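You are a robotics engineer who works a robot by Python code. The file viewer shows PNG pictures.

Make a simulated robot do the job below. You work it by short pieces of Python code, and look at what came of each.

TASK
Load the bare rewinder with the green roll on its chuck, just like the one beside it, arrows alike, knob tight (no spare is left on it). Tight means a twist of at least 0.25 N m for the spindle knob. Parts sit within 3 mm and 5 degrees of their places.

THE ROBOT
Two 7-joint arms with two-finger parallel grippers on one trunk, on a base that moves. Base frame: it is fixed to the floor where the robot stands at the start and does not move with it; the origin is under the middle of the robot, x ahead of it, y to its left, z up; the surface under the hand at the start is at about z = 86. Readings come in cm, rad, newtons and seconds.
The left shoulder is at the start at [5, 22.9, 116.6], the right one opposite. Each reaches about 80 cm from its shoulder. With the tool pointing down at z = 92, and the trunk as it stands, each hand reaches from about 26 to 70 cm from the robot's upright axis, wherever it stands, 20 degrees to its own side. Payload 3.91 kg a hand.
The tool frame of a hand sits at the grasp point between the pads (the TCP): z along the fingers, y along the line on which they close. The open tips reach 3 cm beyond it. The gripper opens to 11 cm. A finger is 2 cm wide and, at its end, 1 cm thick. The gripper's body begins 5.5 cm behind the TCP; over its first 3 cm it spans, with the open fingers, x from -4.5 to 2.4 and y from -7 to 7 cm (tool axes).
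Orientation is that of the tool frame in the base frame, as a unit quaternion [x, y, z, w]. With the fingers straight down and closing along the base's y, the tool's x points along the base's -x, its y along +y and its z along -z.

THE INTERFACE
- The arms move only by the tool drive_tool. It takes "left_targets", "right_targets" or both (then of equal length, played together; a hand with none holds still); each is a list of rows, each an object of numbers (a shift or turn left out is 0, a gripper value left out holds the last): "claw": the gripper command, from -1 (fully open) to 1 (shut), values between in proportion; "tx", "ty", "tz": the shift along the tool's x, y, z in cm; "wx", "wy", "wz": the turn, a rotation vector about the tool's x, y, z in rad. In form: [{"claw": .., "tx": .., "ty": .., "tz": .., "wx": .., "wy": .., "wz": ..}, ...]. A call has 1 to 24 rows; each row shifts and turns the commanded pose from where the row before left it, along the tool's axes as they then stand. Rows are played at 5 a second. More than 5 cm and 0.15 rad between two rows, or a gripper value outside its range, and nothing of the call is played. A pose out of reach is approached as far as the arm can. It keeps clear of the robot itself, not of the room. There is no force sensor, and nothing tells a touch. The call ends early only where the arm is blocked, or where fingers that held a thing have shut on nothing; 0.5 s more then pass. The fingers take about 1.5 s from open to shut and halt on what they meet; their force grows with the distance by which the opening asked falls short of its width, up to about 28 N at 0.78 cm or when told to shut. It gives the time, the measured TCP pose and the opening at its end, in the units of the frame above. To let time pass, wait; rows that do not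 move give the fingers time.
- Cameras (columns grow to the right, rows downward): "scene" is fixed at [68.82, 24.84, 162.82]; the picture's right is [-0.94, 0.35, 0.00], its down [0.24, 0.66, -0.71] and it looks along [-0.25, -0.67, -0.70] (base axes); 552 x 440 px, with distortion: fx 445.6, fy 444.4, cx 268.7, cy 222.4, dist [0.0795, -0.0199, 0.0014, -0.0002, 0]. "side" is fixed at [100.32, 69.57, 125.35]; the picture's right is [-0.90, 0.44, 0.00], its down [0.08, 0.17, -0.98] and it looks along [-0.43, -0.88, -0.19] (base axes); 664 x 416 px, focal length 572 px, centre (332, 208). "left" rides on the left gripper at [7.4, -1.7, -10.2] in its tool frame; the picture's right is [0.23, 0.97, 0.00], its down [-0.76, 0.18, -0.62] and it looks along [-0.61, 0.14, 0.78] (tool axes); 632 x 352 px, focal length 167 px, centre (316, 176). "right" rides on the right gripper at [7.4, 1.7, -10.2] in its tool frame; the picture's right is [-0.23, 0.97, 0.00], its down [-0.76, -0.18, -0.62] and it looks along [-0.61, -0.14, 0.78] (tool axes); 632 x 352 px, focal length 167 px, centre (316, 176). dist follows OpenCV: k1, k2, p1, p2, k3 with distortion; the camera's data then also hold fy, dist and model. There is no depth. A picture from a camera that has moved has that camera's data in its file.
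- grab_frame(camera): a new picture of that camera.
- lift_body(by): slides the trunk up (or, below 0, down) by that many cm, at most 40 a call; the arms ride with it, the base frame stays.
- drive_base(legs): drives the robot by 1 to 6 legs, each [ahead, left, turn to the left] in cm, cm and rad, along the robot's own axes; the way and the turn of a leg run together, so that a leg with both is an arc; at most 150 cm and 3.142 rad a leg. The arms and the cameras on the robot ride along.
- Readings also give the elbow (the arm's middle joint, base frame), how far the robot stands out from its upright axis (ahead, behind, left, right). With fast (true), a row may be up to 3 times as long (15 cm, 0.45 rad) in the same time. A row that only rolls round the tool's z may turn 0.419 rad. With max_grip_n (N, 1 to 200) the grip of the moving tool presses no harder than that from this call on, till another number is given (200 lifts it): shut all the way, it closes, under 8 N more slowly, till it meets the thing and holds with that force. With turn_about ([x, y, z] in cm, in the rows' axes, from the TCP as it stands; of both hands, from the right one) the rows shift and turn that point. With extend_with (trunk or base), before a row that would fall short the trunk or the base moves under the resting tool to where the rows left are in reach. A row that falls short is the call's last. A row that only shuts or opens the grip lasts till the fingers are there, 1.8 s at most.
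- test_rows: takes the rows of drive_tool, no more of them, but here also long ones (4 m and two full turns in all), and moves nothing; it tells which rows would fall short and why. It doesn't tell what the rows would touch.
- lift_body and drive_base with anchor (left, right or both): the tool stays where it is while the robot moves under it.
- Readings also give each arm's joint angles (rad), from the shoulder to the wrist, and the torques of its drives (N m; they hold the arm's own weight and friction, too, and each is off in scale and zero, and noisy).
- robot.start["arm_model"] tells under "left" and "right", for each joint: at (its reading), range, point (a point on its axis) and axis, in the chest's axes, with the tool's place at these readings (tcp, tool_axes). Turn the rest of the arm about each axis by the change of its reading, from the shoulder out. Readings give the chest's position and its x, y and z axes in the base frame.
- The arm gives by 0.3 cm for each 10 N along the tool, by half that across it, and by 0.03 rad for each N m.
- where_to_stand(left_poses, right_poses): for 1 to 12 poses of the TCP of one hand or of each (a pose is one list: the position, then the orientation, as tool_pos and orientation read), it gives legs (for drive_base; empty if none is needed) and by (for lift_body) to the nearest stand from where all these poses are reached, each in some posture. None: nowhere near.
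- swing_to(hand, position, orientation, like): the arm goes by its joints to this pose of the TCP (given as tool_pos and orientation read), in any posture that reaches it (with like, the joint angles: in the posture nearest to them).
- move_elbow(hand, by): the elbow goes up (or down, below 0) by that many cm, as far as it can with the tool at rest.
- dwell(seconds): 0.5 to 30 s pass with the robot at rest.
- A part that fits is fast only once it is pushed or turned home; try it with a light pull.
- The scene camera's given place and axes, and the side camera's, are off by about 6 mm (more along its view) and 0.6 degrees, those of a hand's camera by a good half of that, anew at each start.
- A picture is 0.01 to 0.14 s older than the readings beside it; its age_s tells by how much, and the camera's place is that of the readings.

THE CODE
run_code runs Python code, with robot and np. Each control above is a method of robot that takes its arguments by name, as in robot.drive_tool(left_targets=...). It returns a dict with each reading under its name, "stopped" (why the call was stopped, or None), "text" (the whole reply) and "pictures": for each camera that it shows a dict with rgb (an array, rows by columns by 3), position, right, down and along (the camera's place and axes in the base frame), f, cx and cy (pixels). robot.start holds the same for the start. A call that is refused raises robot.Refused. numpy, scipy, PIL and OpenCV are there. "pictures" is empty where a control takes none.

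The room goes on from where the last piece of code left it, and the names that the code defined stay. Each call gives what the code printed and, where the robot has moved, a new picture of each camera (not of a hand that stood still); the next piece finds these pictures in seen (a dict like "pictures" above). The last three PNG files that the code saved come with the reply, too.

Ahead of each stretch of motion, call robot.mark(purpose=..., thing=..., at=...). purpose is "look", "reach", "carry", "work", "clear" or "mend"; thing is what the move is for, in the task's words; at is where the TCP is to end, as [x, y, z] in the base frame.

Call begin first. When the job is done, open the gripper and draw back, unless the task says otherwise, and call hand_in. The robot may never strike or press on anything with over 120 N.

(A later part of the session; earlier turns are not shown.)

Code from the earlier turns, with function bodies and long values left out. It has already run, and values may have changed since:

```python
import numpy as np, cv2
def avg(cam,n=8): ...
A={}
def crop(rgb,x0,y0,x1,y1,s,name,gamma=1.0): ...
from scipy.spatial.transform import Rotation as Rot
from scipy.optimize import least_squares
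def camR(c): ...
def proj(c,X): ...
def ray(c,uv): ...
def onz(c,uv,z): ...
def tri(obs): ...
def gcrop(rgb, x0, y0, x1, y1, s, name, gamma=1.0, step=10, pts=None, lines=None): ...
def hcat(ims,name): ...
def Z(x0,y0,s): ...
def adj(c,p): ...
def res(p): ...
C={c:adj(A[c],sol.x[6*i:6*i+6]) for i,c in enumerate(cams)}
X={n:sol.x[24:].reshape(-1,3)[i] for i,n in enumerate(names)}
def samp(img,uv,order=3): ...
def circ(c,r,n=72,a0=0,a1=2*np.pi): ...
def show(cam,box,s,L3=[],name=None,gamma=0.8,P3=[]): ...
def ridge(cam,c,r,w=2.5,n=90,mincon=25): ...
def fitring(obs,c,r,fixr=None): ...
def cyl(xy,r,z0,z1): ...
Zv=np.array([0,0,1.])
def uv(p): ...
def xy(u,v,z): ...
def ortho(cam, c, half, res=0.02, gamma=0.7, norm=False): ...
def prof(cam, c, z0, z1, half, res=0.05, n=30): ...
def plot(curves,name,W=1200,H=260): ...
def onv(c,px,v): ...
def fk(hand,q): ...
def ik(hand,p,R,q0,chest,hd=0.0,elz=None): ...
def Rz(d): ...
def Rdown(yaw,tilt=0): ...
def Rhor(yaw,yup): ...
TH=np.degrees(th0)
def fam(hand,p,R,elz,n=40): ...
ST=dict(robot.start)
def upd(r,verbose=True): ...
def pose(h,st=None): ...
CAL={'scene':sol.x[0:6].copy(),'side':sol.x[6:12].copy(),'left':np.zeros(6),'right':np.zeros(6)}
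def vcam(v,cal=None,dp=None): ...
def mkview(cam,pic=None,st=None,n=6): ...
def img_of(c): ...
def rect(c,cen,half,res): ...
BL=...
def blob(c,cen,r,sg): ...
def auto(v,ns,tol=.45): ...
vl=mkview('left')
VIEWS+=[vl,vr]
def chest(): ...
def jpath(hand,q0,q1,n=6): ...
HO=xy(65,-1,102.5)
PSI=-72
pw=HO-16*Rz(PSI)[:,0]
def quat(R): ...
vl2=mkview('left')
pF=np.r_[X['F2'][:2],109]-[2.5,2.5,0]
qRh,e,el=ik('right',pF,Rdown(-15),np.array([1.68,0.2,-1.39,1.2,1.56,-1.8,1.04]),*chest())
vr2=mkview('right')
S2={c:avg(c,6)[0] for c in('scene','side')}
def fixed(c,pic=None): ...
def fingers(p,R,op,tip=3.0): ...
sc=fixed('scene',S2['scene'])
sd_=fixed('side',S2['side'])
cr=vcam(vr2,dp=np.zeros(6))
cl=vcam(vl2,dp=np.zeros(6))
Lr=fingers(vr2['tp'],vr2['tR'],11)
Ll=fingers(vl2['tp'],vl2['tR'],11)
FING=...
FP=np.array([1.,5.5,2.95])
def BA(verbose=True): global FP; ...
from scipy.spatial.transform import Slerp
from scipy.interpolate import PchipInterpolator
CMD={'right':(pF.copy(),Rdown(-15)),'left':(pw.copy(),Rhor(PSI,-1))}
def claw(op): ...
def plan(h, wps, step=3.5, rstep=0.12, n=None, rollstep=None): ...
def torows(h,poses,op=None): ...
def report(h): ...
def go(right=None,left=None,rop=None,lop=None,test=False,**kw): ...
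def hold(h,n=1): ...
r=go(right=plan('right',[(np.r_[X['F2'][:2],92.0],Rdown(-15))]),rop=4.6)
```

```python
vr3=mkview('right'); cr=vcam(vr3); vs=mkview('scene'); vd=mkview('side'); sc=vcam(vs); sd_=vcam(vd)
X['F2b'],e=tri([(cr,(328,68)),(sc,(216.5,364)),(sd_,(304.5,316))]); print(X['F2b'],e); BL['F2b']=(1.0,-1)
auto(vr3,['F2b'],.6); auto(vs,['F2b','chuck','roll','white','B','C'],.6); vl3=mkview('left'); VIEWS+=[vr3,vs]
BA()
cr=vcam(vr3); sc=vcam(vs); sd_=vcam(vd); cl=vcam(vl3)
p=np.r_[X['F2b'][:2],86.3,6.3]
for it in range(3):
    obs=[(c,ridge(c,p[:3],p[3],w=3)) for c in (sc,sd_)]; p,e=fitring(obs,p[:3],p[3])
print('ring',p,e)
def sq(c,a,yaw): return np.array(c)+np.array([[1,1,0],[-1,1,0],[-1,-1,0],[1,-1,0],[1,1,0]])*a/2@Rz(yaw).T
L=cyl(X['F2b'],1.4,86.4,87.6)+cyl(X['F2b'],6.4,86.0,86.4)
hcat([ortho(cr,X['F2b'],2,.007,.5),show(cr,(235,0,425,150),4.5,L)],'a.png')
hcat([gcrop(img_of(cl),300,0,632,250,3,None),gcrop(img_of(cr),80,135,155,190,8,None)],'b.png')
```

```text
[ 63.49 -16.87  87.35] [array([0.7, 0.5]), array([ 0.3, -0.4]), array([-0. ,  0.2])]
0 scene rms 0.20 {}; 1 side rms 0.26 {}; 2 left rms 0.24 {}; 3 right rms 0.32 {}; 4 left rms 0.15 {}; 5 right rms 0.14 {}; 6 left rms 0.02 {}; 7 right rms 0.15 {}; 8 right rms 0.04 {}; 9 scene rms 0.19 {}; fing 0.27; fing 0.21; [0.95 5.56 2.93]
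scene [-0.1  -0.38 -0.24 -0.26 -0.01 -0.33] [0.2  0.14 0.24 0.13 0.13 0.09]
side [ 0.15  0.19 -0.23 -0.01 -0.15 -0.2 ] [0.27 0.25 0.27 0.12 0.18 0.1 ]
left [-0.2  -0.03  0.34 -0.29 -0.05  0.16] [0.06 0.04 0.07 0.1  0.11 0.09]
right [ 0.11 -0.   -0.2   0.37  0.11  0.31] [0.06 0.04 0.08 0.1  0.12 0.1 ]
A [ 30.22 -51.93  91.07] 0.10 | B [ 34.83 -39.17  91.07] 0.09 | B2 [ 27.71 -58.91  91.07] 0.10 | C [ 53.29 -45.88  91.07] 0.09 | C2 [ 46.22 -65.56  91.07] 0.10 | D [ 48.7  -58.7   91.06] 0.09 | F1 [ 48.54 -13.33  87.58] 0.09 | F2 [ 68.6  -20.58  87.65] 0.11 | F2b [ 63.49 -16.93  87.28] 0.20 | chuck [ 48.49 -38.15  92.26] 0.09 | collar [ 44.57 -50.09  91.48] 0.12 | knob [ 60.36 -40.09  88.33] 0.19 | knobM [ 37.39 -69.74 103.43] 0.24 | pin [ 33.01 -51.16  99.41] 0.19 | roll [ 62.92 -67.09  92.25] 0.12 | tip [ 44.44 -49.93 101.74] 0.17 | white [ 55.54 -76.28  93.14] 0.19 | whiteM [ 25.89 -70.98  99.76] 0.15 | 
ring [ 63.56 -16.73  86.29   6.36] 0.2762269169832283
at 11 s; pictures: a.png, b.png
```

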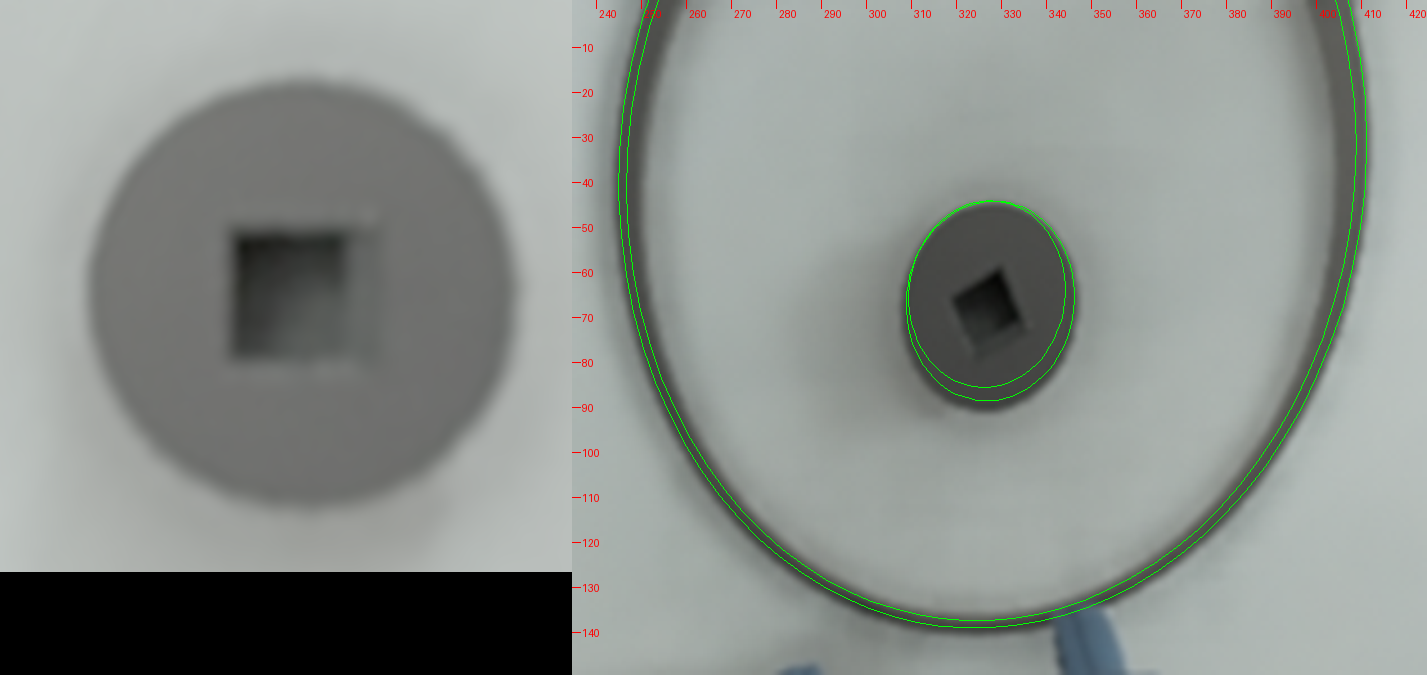

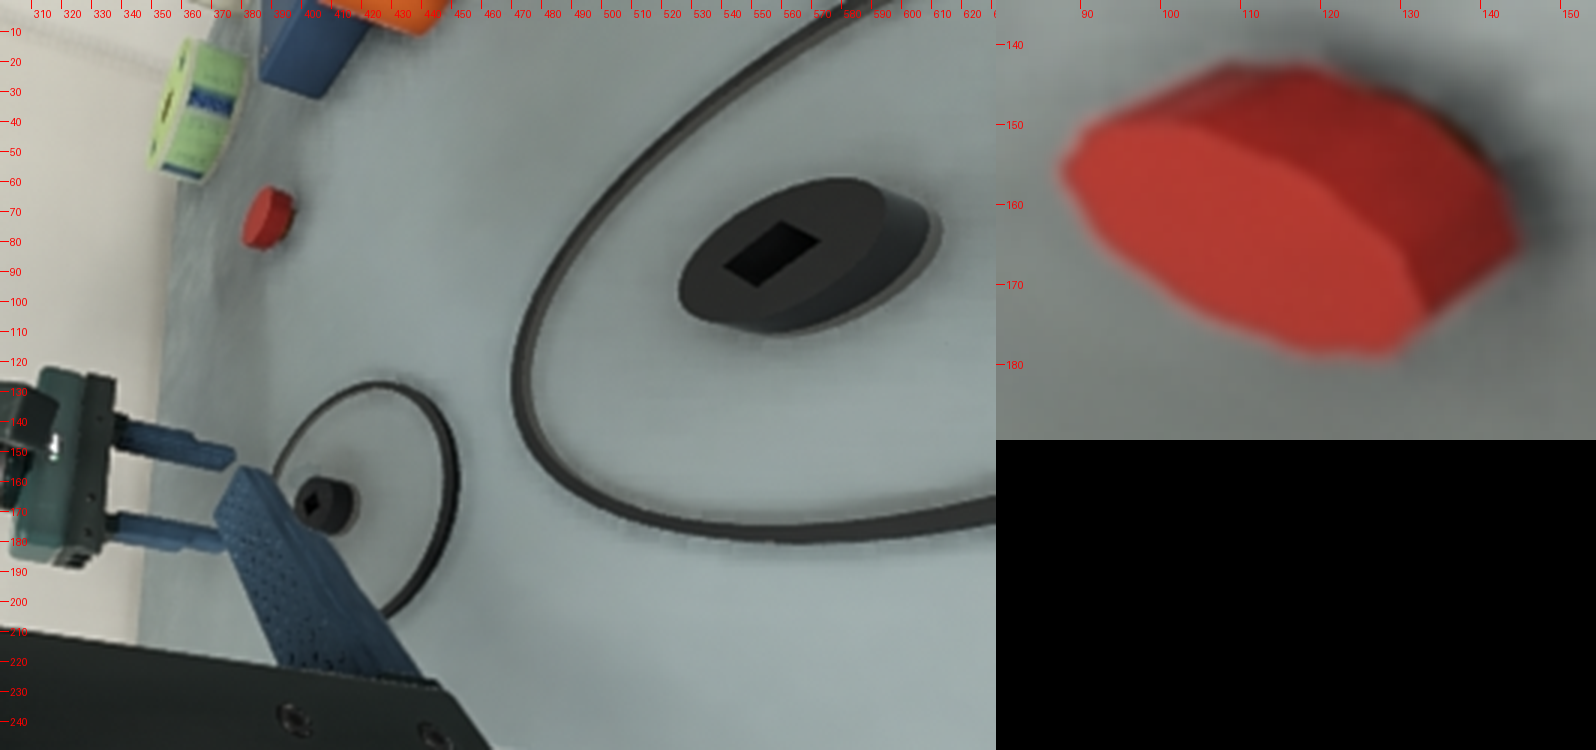

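```python
vr3['obs']['F2b']=(proj(cr,X['F2b']+[.11,-.05,0])[0],.3)
vl3['obs']['F2b']=(np.array([403.8,167.8]),.5); vl3['obs']['F1']=vl2['obs']['F1']; VIEWS.remove(vl2) if False else None
vl2['obs']={}; VIEWS.append(vl3)
BA(False); print(X['F2b'],X['F1'],vr3['dp'][:3],vl3['dp'][:3])
tgt=np.r_[X['F2b'][:2]+[.04,-.08],89.62]
pr=plan('right',[(tgt+[.3,-.2,1.8],Rdown(-15)),(tgt,Rdown(-15))],step=1.8)
pl=plan('left',[(pw-6*Rz(PSI)[:,0],Rhor(PSI,-1))],n=len(pr)-2); pl+=[pl[-1]]*2
robot.mark(purpose='reach',thing='lower flange',at=tgt.tolist())
r=go(right=pr,left=pl,lop=3.0)
cr=vcam(mkview('right')); sd_=vcam(mkview('side')); cl=vcam(mkview('left'))
hcat([gcrop(img_of(cr),260,100,380,200,5,None),gcrop(img_of(sd_),275,285,335,345,8,None),gcrop(img_of(cl),330,110,430,200,5,None)],'a.png')
```

```text
[ 63.54 -16.89  87.56] [ 48.52 -13.38  87.58] [0.04 0.05 0.  ] [ 0.04 -0.01 -0.02]
right t 12.5 pos [ 63.55 -16.89  89.47] err [-0.03  0.08 -0.15] roterr deg [0.04 0.34 0.07] open 4.6 elbow uv [ 55.09 -22.43 111.92] 
   q [1.408, 0.117, -1.597, 1.264, 1.433, -1.48, 1.21] tau [14.41, -0.84, 5.36, 0.6, 0.11, -0.02, 0.09] chest z 116.74
left t 12.5 pos [ 53.96  -2.01 102.35] err [-0.08 -0.04 -0.15] roterr deg [-0.05 -0.17 -0.1 ] open 2.96 elbow uv [ 21.57  50.91 115.84] 
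   q [1.639, 1.391, -2.241, 2.323, -2.061, -0.438, -1.517] tau [5.3, -0.05, 4.21, 2.69, 0.02, -1.15, -0.05] chest z 116.74
at 12 s; pictures: scene, right, left, side, a.png
```

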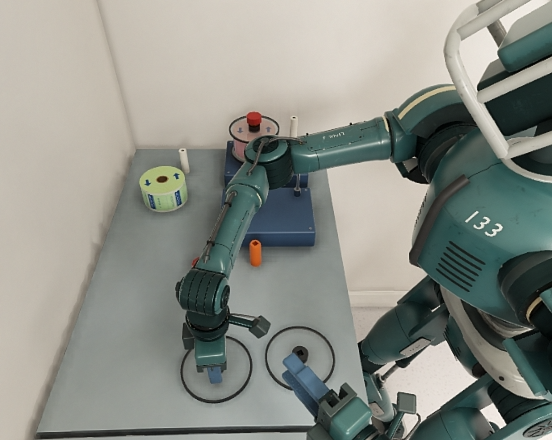

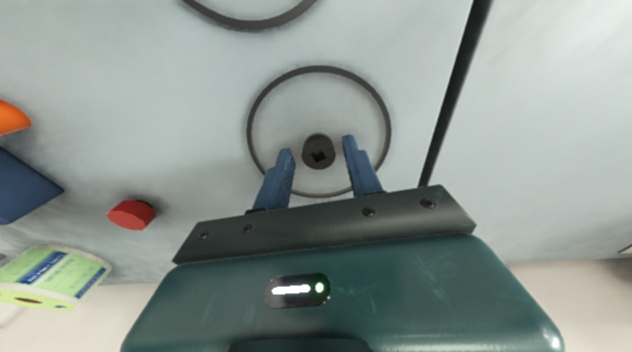

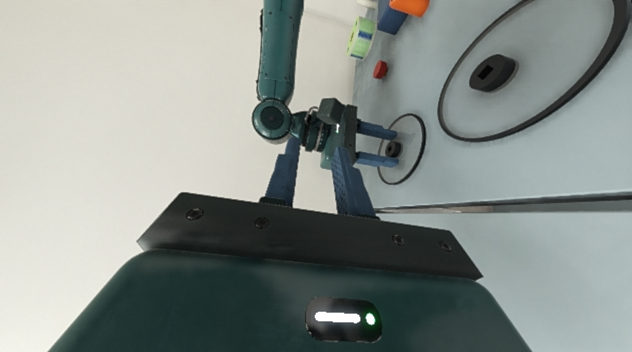

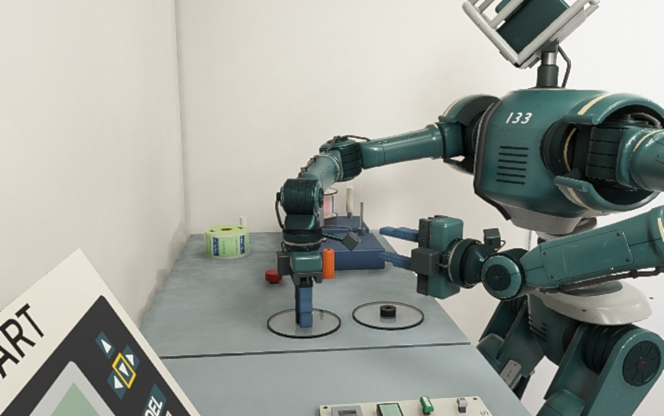

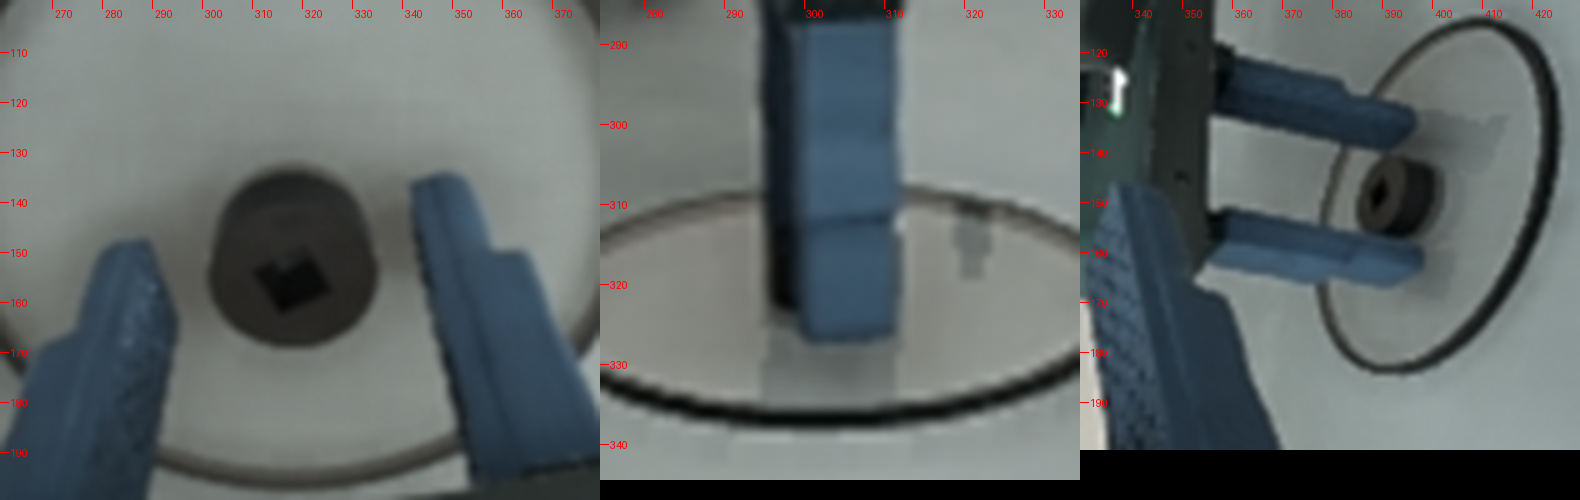

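```python
r=go(right=hold('right'),rop=0)
if 2.3<ST['right_opening']<3.1:
    hp=HO+3.35*Zv
    robot.mark(purpose='carry',thing='lower flange',at=hp.tolist())
    pr=plan('right',[(CMD['right'][0]+[0,-.3,3.5],Rdown(-12)),(hp,Rdown(23.7))])
    pl=plan('left',[(HO-11.5*Rz(PSI)[:,0],Rhor(PSI,-1))],n=5); pl=hold('left',len(pr)-5)+pl
    r=go(right=pr,left=pl)
```

```text
right t 13.2 pos [ 63.56 -16.88  89.48] err [-0.02  0.09 -0.14] roterr deg [0.03 0.23 0.07] open 2.88 elbow uv [ 55.09 -22.43 111.92] 
   q [1.408, 0.117, -1.597, 1.264, 1.433, -1.48, 1.21] tau [14.37, -0.12, 5.26, 0.97, 0.18, -0.04, 0.14] chest z 116.74
right t 15.3 pos [ 60.71 -23.02 105.76] err [-0.13 -0.13 -0.09] roterr deg [0.11 0.02 0.2 ] open 2.88 elbow uv [ 55.36 -29.43 119.39] 
   q [1.66, 0.333, -1.429, 1.497, 1.644, -1.744, 0.555] tau [14.13, 0.81, 5.74, -0.47, 0.1, -0.16, 0.12] chest z 116.66
left t 15.3 pos [ 57.24 -11.74 102.69] err [-0.05  0.22  0.19] roterr deg [-0.07 -0.09 -0.02] open 2.96 elbow uv [ 32.79  47.77 113.56] 
   q [1.445, 1.016, -1.958, 2.206, -1.361, -0.41, -2.107] tau [8.02, 2.11, 4.84, 2.79, -0.15, -0.9, 0.02] chest z 116.66
at 15 s; pictures: scene, right, left, side
```

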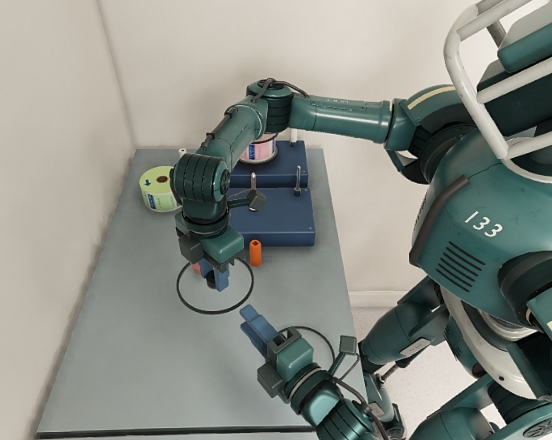

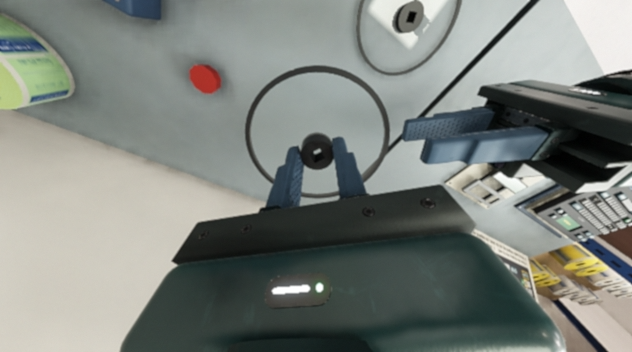

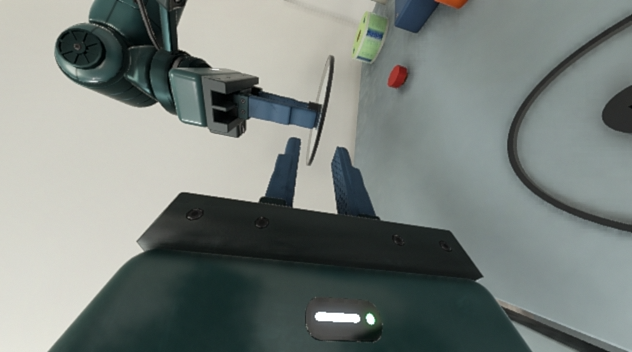

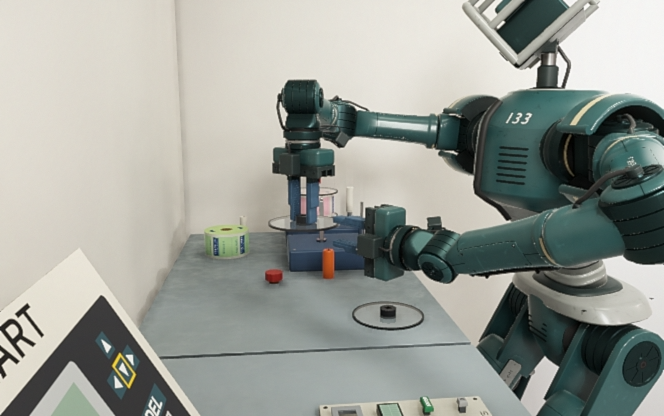

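```python
def circn(p,n=72):
    t=np.linspace(0,2*np.pi,n); R=Rot.from_rotvec([p[4],p[5],0]).as_matrix(); return p[:3]+np.stack([p[3]*np.cos(t),p[3]*np.sin(t),0*t],1)@R.T
def ridge2(cam,p,w=4,n=120,mincon=25):
    # centre of the dark rim band
    g=img_of(cam).mean(2); P=proj(cam,circn(p,n+1))[:-1]; T=np.roll(P,-1,0)-np.roll(P,1,0); N=np.stack([T[:,1],-T[:,0]],1); N/=np.linalg.norm(N,axis=1)[:,None]
    s=np.linspace(-w,w,81); pts=P[:,None]+N[:,None]*s[None,:,None]; Vv=samp(g,pts); out=[]
    for i in range(n):
        if not(w<P[i,0]<g.shape[1]-w and w<P[i,1]<g.shape[0]-w): continue
        v=Vv[i]; k=v.argmin()
        if not 8<k<72: continue
        a,b=v[:k].max(),v[k:].max()
        if min(a,b)-v[k]<mincon or v[0]<(a+v[k])/2 or v[-1]<(b+v[k])/2: continue
        i0=np.where(v[:k]>(a+v[k])/2)[0][-1]; i1=k+np.where(v[k:]>(b+v[k])/2)[0][0]
        out.append((pts[i,i0]+pts[i,i1])/2)
    return np.array(out).reshape(-1,2)
def ringfit(cams,c0,r=6.33,fixr=False,tilt=True,ws=None):
    p=np.r_[c0,r,0,0]
    for it in range(3):
        obs=[(c,ridge2(c,p,w=(5 if c['f']<200 else 3.5) if ws is None else ws)) for c in cams]
        def f(x):
            o=[]
            for cam,pts in obs:
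                if len(pts)==0: continue
                Q=proj(cam,circn(x,1441)); k=((Q[None,:-1]-pts[:,None])**2).sum(2).argmin(1); t=Q[k+1]-Q[k]; t/=np.linalg.norm(t,axis=1)[:,None]; d=pts-Q[k]; o.append(t[:,0]*d[:,1]-t[:,1]*d[:,0])
            return np.concatenate(o+[[(x[3]-r)*(1000 if fixr else 1)],x[4:]*(1 if tilt else 1e4)])
        s=least_squares(f,p,loss='soft_l1',f_scale=.3); p=s.x
    print('ring',p[:4],'tilt deg',np.degrees(p[4:]),'rms %.2f'%s.fun.std(),[len(o[1]) for o in obs]); return p
def look(cs=('scene','side','left','right')):
    global Vw,K
    Vw={c:mkview(c) for c in cs}; K={c:vcam(v) for c,v in Vw.items()}
look()
for cs in (['scene','side'],['scene','side','right'],['scene','side','left']): p=ringfit([K[c] for c in cs],HO)
ringfit([K['left']],HO,fixr=True); ringfit([K['right']],HO,fixr=True); print(HO)
Ll=fingers(*pose('left'),2.96)
hcat([show(K['side'],(262,195,410,290),7,Ll+[circn(p)]),show(K['left'],(270,45,370,185),5,Ll+[circn(p)])],'a.png')
```

```text
ring [ 60.63 -23.14 102.52   6.3 ] tilt deg [-0.68 -0.22] rms 0.28 [91, 72]
ring [ 60.69 -23.14 102.56   6.29] tilt deg [-0.82 -0.25] rms 0.36 [91, 72, 98]
ring [ 60.64 -23.11 102.54   6.31] tilt deg [-0.21 -0.03] rms 0.53 [91, 73, 78]
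ring [ 60.67 -23.01 102.55   6.33] tilt deg [ 0.04 -0.07] rms 0.78 [76]
ring [ 60.75 -23.16 102.53   6.33] tilt deg [0.01 0.09] rms 0.19 [97]
[ 60.84 -22.89 102.5 ]
at 15 s; pictures: a.png
```

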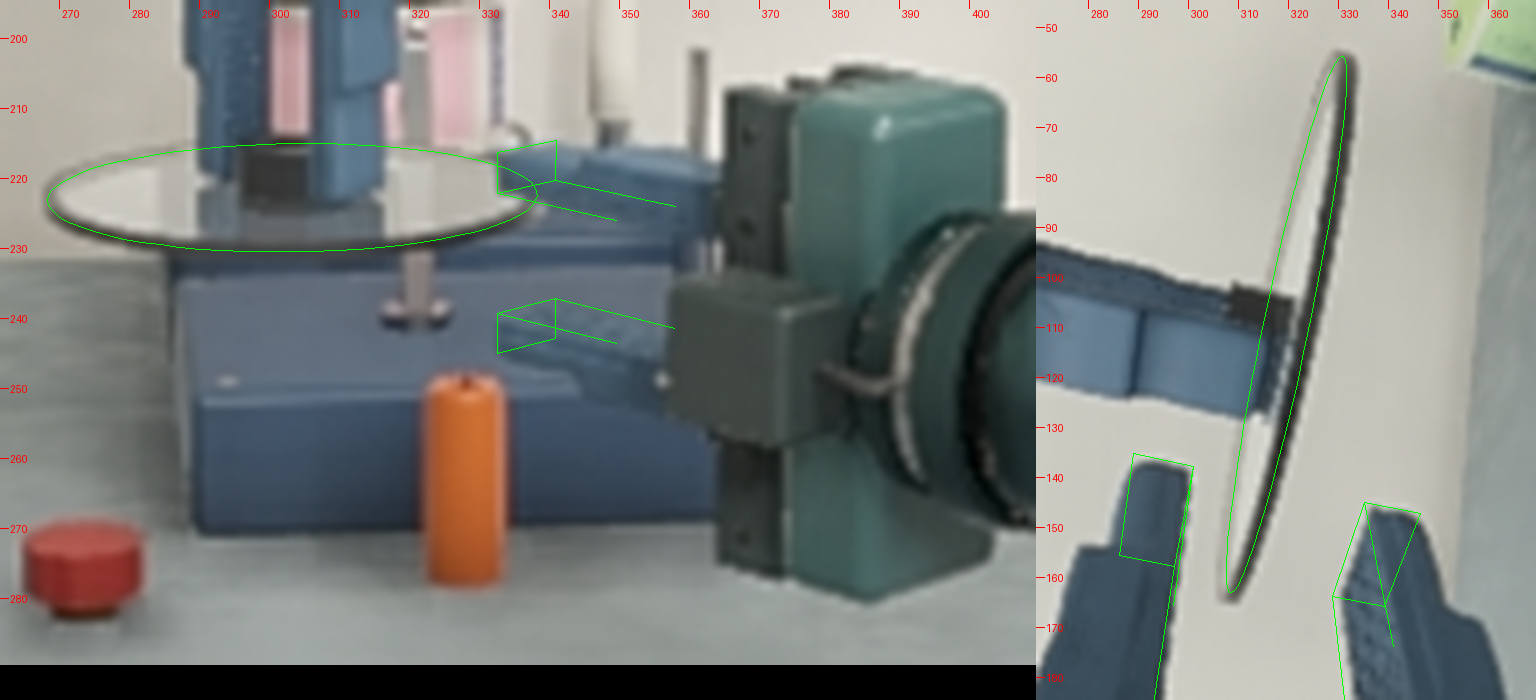

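```python
cen=np.array([60.72,-23.15,102.42])
tp=cen-7.0*Rz(PSI)[:,0]
robot.mark(purpose='reach',thing='lower flange (rim, hand-over)',at=tp.tolist())
r=go(left=plan('left',[(tp,Rhor(PSI,-1))],step=2))
r=go(left=hold('left'),lop=0)
```

```text
left t 17.2 pos [ 58.54 -16.48 102.35] err [-0.02  0.01 -0.07] roterr deg [-0.07 -0.09 -0.02] open 2.96 elbow uv [ 36.99  44.77 112.98] 
   q [1.447, 0.838, -1.939, 2.108, -1.168, -0.45, -2.246] tau [9.08, 1.73, 5.16, 2.45, -0.25, -0.8, 0.06] chest z 116.66
left t 18.0 pos [ 58.62 -16.54 102.39] err [ 0.06 -0.05 -0.03] roterr deg [-0.24 -0.04 -0.1 ] open 0.35 elbow uv [ 37.05  44.81 113.16] 
   q [1.447, 0.836, -1.939, 2.11, -1.164, -0.452, -2.248] tau [8.45, 2.53, 4.57, 1.03, -0.16, -0.47, 0.0] chest z 116.66
at 18 s; pictures: scene, left, side
```

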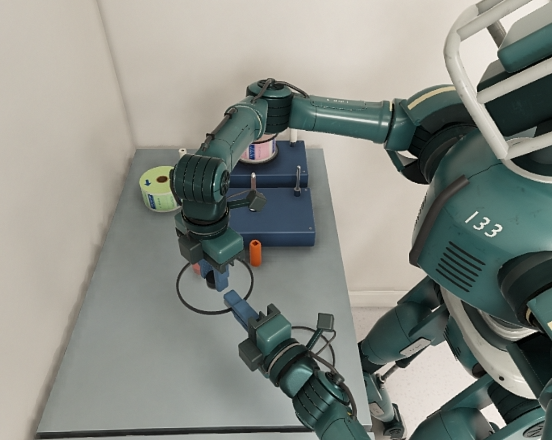

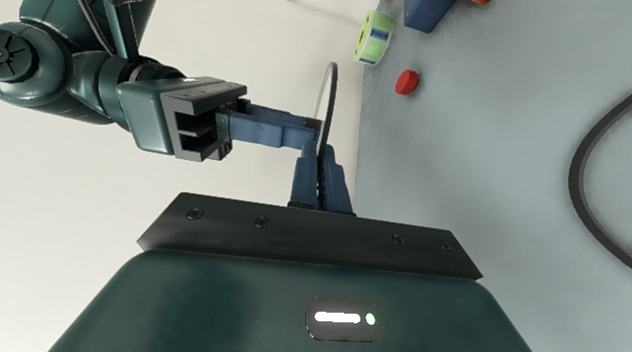

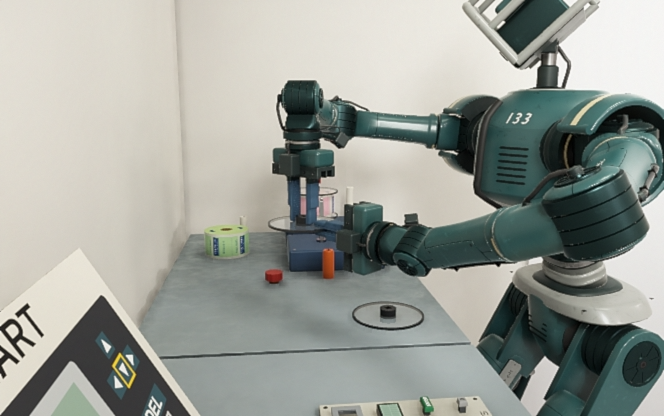

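```python
look(('right',)); p=ringfit([K['right']],HO,fixr=True); 
im0=ortho(K['right'],p[:3]+[0,0,1.4],2,.007,.5); im0.save('b.png'); PHO=(pose('left'),pose('right'),p)
robot.mark(purpose='clear',thing='lower flange',at=(CMD['right'][0]+[0,0,3]).tolist())
r=go(right=hold('right'),rop=4.3)
ck=np.r_[X['chuck'][:2],96.5]
robot.mark(purpose='reach',thing='chuck',at=[ck[0],ck[1],92.8])
p0=CMD['right'][0]
pr=plan('right',[(p0+[0,-.1,2.6],Rdown(23.7)),(xy(61.5,-12,107.5),Rdown(24)),(xy(58.8,-18.8,101),Rdown(25)),(ck,Rdown(25))],step=3)
r=go(right=pr)
```

```text
ring [ 60.79 -23.06 102.3    6.33] tilt deg [-0.35 -0.01] rms 0.30 [90]
right t 18.6 pos [ 60.61 -22.91 105.7 ] err [-0.23 -0.02 -0.15] roterr deg [-0.11 -0.02 -0.05] open 4.28 elbow uv [ 55.56 -29.09 119.52] 
   q [1.66, 0.33, -1.429, 1.496, 1.642, -1.745, 0.559] tau [13.57, 0.95, 5.64, -0.32, 0.19, -0.05, 0.1] chest z 116.66
right t 21.5 pos [ 48.58 -37.91  96.5 ] err [0.11 0.28 0.  ] roterr deg [ 0.02 -0.11  0.07] open 4.28 elbow uv [ 46.72 -47.04 114.33] 
   q [1.433, 0.983, -1.447, 2.089, 1.51, -1.618, 0.457] tau [9.97, 1.32, 5.08, 0.22, 0.11, -0.06, 0.11] chest z 116.69
at 21 s; pictures: scene, right, side, b.png
```

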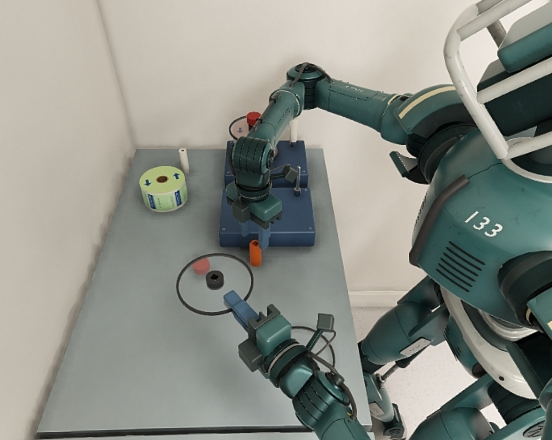

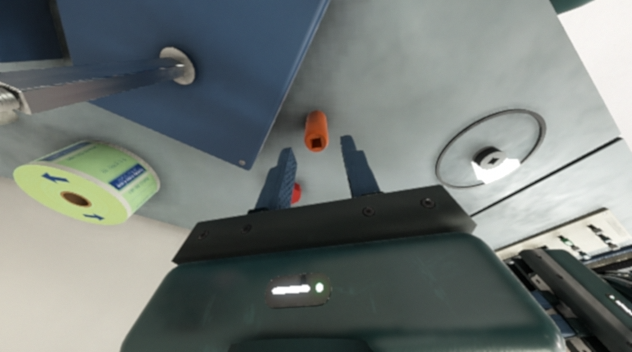

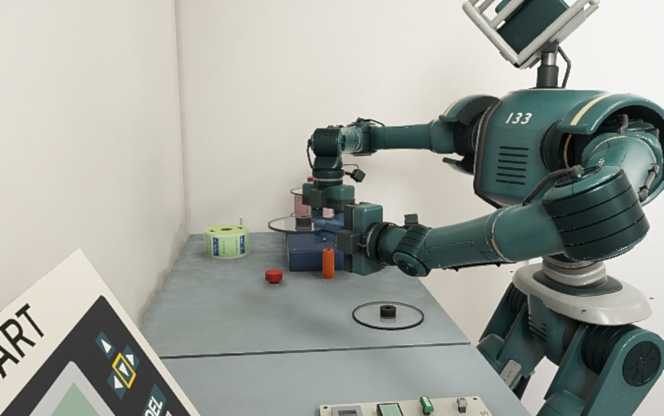

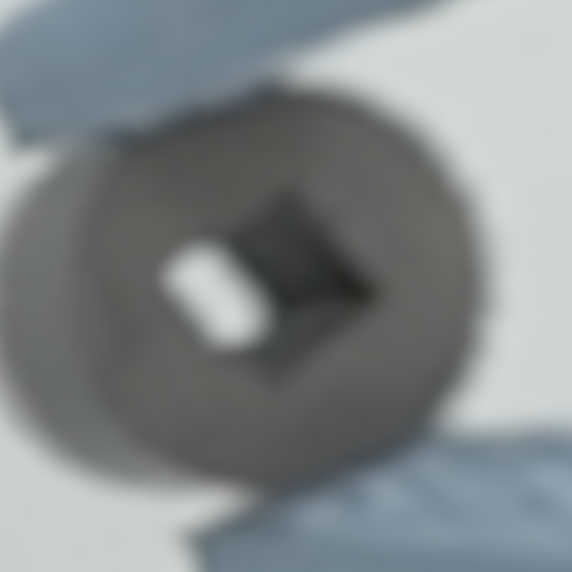

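```python
look(); vr4=Vw['right']; auto(vr4,['C','chuck','roll'],.7); VIEWS.append(vr4); BA(False); cr=vcam(vr4); print(X['chuck'],vr4['dp'][:3], X['C'])
p=ringfit([K['scene'],K['side']],HO); ringfit([K['left']],HO,fixr=True); print(pose('left')[0])
S=X['collar'].copy()
def spind(S,yaw,a=1.0,zt=100.6,r=.4,ztip=101.75):
    b=sq(S,a,yaw); t=sq(np.r_[S[:2],zt],a,yaw)
    return [b,t]+[np.array([b[i],t[i]]) for i in range(4)]+cyl(S,r,zt+.1,ztip)+[circ(S,1.25)]
show(cr,(0,35,205,135),7,spind(S,TH),'b.png',.7)
hcat([ortho(cr,X['chuck'],2,.007,.7),ortho(cr,X['collar'],2,.007,.7),ortho(K['scene'],p[:3]+[0,0,1.35],2,.01,.5)],'a.png')
hcat([gcrop(img_of(cr),0,70,60,130,12,None,.7),gcrop(img_of(cr),292,105,342,160,12,None,.7)],'c.png')
```

```text
[ 48.45 -38.21  92.27] [0.05 0.03 0.02] [ 53.25 -45.97  91.08]
ring [ 60.7  -23.15 102.27   6.3 ] tilt deg [-0.66 -0.25] rms 0.21 [112, 68]
ring [ 59.39 -20.04 102.78   6.33] tilt deg [ 1.07 -0.47] rms 0.24 [39]
[ 58.57 -16.65 102.29]
at 21 s; pictures: b.png, a.png, c.png
```

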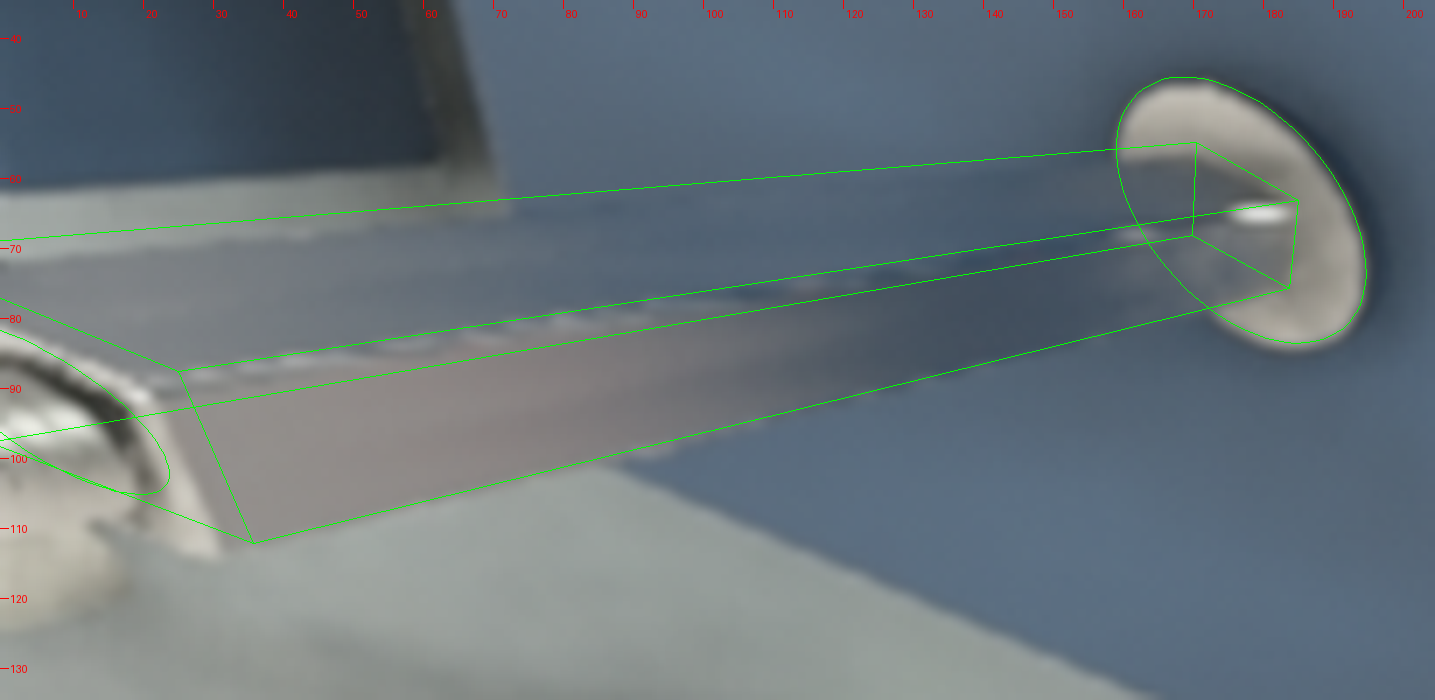

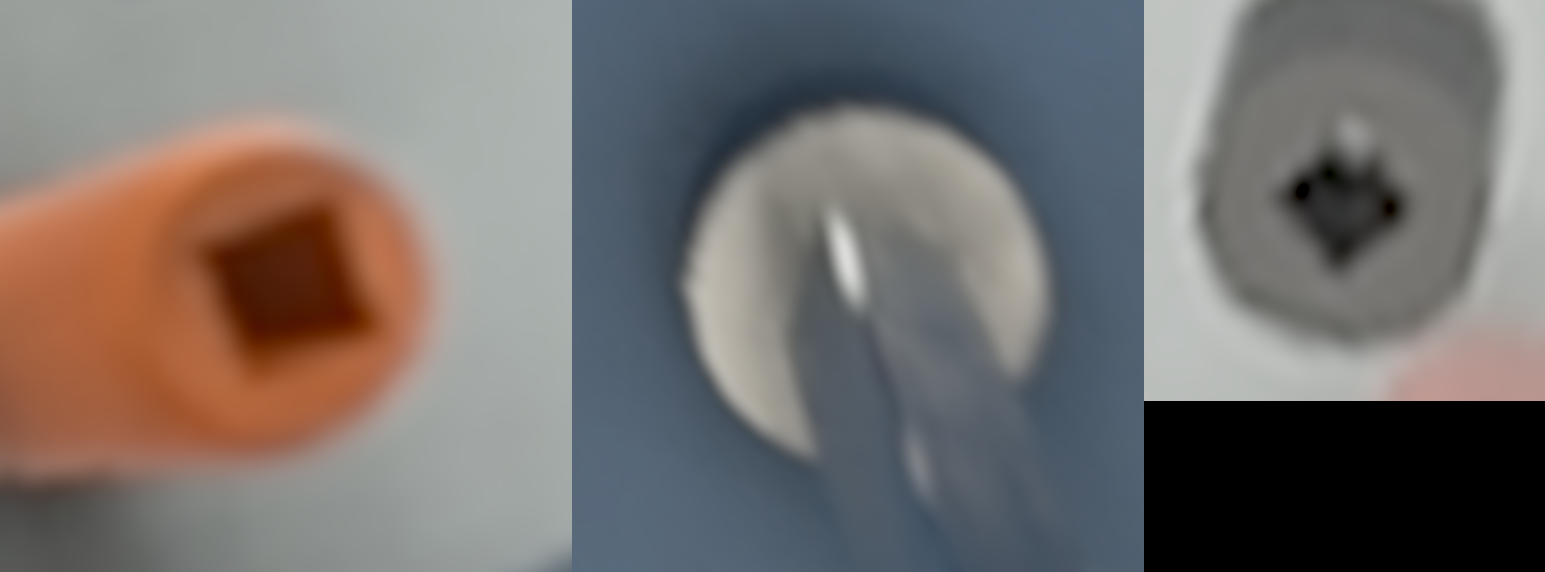

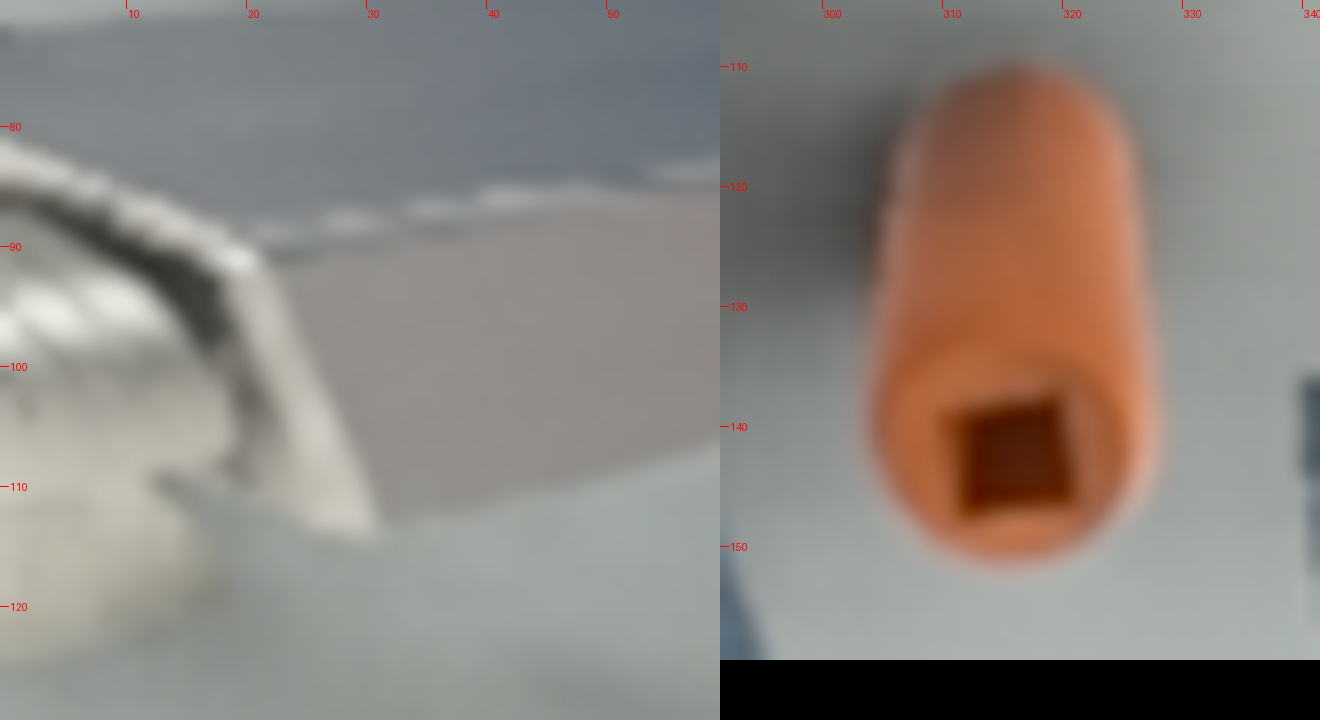

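```python
def sqyaw(c,cen,r0=.5,r1=.72):
    gx,gy,g,ok=rect(c,cen,1,.02); rr=np.hypot(gx,gy); a=np.arctan2(gy,gx); m=(rr>r0)&(rr<r1)
    return (np.degrees(np.angle((-(g[m]-g[m].mean())*np.exp(4j*a[m])).sum()))/4-45)%90
print('chuck',[round(sqyaw(vcam(v),X['chuck'],.45,.68),1) for v in (VIEWS[0],VIEWS[2],vl,vr2,vr4)])
print('F1',[round(sqyaw(vcam(v),X['F1']),1) for v in (VIEWS[0],VIEWS[2],vl,vl3)])
print('F2',sqyaw(K['scene'],blob(K['scene'],p[:3]+[0,0,1.35],1,-1)[1]), sqyaw(vcam(vr3),X['F2b']))
a,b,c_,d=[onz(cr,q,100.7) for q in [(0,80.8),(21.8,90.6),(22.2,91.8),(31.6,114.0)]]
print(a,b,c_,d,np.degrees(np.arctan2(*(b-a)[1::-1])),np.degrees(np.arctan2(*(d-c_)[1::-1])))
# silhouette and ridge of the spindle: horizontal bearings
bs=[np.arctan2(*ray(cr,q)[1::-1]) for q in [(5,72.3),(45,87.6),(45,110.8)]]; D=np.linalg.norm(S[:2]-cr['position'][:2]); b0=np.arctan2(*(S-cr['position'])[1::-1])
def f(x):
    s=np.r_[S[:2]+x[0]*np.array([-np.sin(b0),np.cos(b0)]),0]; Q=sq(s,x[1],x[2])[:4]-cr['position']; an=np.arctan2(Q[:,1],Q[:,0]); near=np.argmin(np.hypot(Q[:,0],Q[:,1]))
    return np.array([an.min(),an[near],an.max()])-sorted(bs)
print(least_squares(f,[0,.95,TH]).x,D,np.degrees(b0))
vr4['obs']['collar']=(proj(cr,S+[.07,-.03,0])[0],.4); BA(False); S=X['collar'].copy(); print(S,X['chuck'])
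tgt=np.r_[X['chuck'][:2]-[.1,.22],92.8]
r=go(right=plan('right',[(tgt,Rdown(25))],step=2))
look(('right',)); b=blob(K['right'],X['chuck'],.95,-1); pR,RR=pose('right'); print('chuck in tool',RR.T@(b[1]-pR))
```

```text
chuck [np.float64(20.8), np.float64(21.8), np.float64(21.5), np.float64(21.5), np.float64(20.1)]
F1 [np.float64(4.7), np.float64(5.6), np.float64(10.4), np.float64(3.0)]
F2 42.18930352306255 0.5090652509718439
[ 44.07 -50.04 100.7 ] [ 44.29 -49.58 100.7 ] [ 44.33 -49.6  100.7 ] [ 45.19 -49.93 100.7 ] 65.458447213907 -21.132479494341062
[  0.05   0.94 -21.25] 11.102410421775046 -71.19663929716425
[ 44.56 -50.17  91.52] [ 48.45 -38.21  92.27]
right t 22.5 pos [ 48.37 -38.22  92.97] err [0.02 0.21 0.17] roterr deg [ 0.    0.   -0.04] open 4.28 elbow uv [ 46.6  -47.17 113.68] 
   q [1.391, 0.991, -1.517, 2.079, 1.438, -1.534, 0.443] tau [9.48, 0.86, 5.07, 0.86, 0.08, -0.03, 0.17] chest z 116.66
chuck in tool [-0.11  0.12  0.7 ]
at 22 s; pictures: scene, right, side
```

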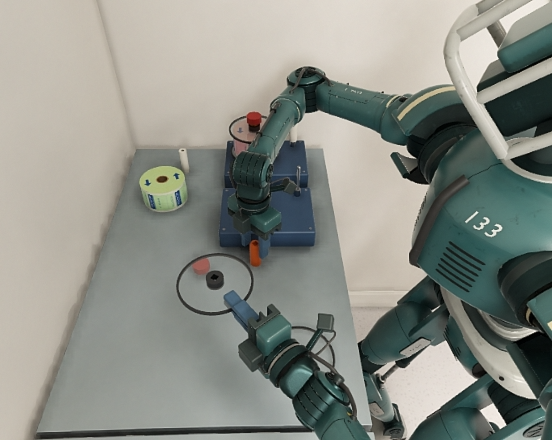

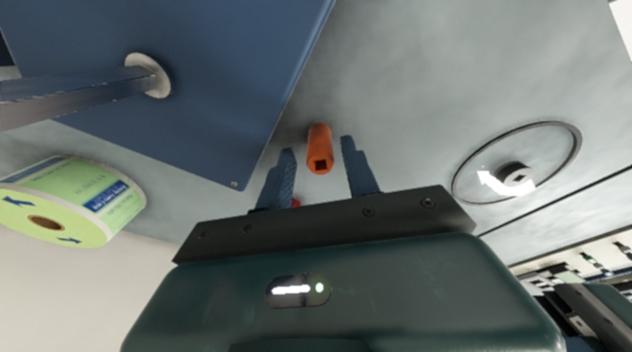

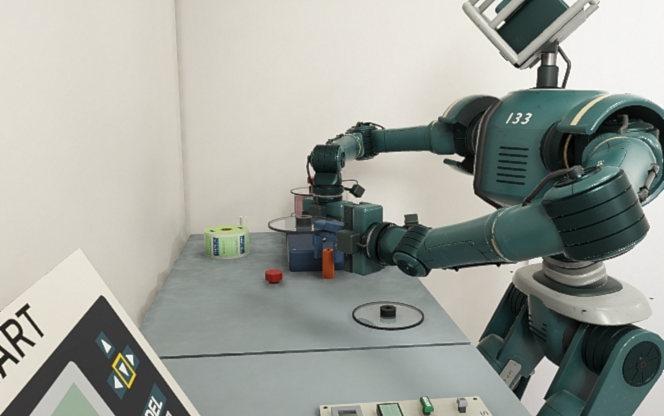

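```python
vr5=Vw['right']; auto(vr5,['C','chuck','roll'],.7); VIEWS.append(vr5); BA(False); S=X['collar'].copy(); print(S)
pl0,Rl0=pose('left'); offL=Rl0.T@(p[:3]-np.array([58.58,-16.57,102.32])); print('flange in left tool',offL)
r=go(right=hold('right'),rop=0)
YC=-16.3; PS2=-88.2
wr=np.r_[S[:2],113.0]-Rdown(YC)@np.array([7.5,1.7,0])
p0=CMD['right'][0]
pr=plan('right',[(p0+[0,0,6.5],Rdown(22)),(wr,Rdown(YC))],n=12); pr+=[pr[-1]]*12
c0=CMD['left'][0]+CMD['left'][1]@offL; c1=np.r_[S[:2],104.0]
ss=lambda t:(lambda u:u*u*(3-2*u))(np.clip(t,0,1))
pl=[]
for i in range(1,25):
    a=ss(i/19); b=ss((i-3)/21)
    R=Rhor(PSI+(PS2-PSI)*b,-1)@Rot.from_rotvec([0,0,-np.pi*a]).as_matrix()
    c=c0+(c1-c0)*b; c[2]=c0[2]+(c1[2]-c0[2])*ss(i/14)
    pl.append((c-R@offL,R))
print(np.abs(pl[-1][1]-Rhor(PS2,1)).max())
for i in range(0,24,3): print(i,uv(pl[i][0]+pl[i][1]@offL),uv(pr[i][0]),round(ss((i+1)/19)*180))
go(right=pr,left=pl,test=True)
```

```text
[ 44.53 -50.14  91.52]
flange in left tool [0.01 0.04 6.91]
right t 23.2 pos [ 48.37 -38.21  92.96] err [0.02 0.22 0.16] roterr deg [ 0.    0.   -0.04] open 2.31 elbow uv [ 46.6  -47.17 113.68] 
   q [1.391, 0.991, -1.517, 2.079, 1.438, -1.536, 0.445] tau [9.79, 1.11, 5.18, 0.92, 0.17, -0.08, 0.14] chest z 116.66
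1.2246467991473532e-16
0 [ 64.91  -1.22 102.41] [ 58.49 -19.84  94.05] 1
3 [ 64.87  -1.42 102.7 ] [ 58.59 -20.01 100.99] 21
6 [ 64.33  -4.16 103.19] [ 60.44 -23.17 106.78] 55
9 [ 63.34  -9.24 103.68] [ 64.22 -29.63 111.43] 97
12 [ 62.09 -15.58 103.98] [ 66.43 -33.4  113.  ] 137
15 [ 60.81 -22.1  104.  ] [ 66.43 -33.4  113.  ] 168
18 [ 59.71 -27.72 104.  ] [ 66.43 -33.4  113.  ] 180
21 [ 59.   -31.36 104.  ] [ 66.43 -33.4  113.  ] 180
every row is in reach
at 23 s; pictures: scene, right, side
```

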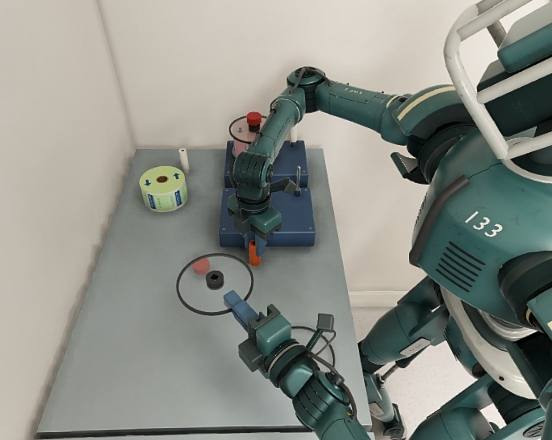

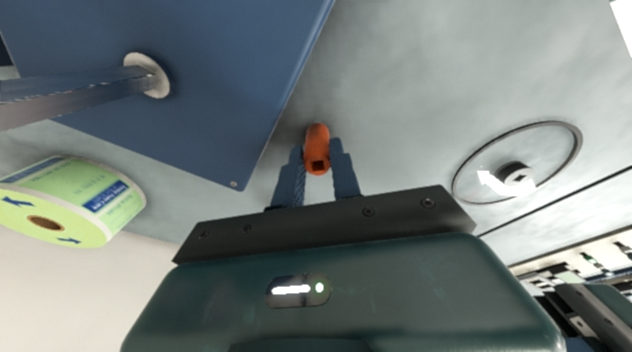

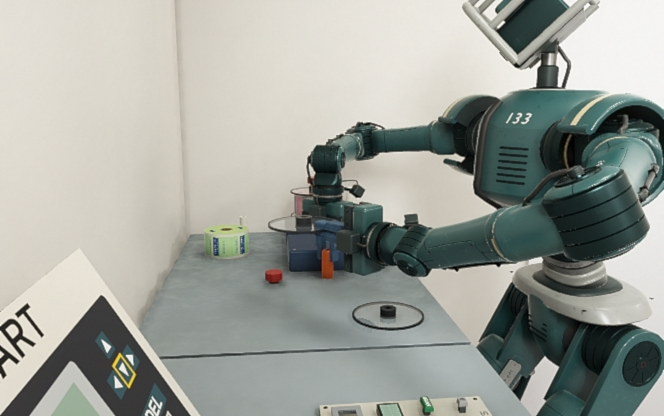

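```python
robot.mark(purpose='carry',thing='lower flange (chuck lifted out of its way)',at=pl[-1][0].tolist())
r=go(right=pr,left=pl,fast=True)
```

```text
right t 28.4 pos [ 51.12 -53.77 113.13] err [-0.13  0.1   0.13] roterr deg [0.13 0.1  0.2 ] open 2.31 elbow uv [ 43.71 -49.59 120.97] 
   q [1.824, 1.098, -1.41, 1.614, 1.714, -1.95, 0.628] tau [10.4, -1.65, 5.31, -0.45, 0.16, -0.08, 0.14] chest z 116.66
left t 28.4 pos [ 44.37 -43.24 104.01] err [ 0.07 -0.01  0.05] roterr deg [ 0.   -0.08  0.39] open 0.33 elbow uv [44.27 21.07 99.58] 
   q [0.981, -0.016, -1.436, 1.688, -0.009, -0.335, -0.6] tau [10.36, -4.36, 5.35, 4.32, -0.18, 1.02, -0.05] chest z 116.66
at 28 s; pictures: scene, right, left, side
```

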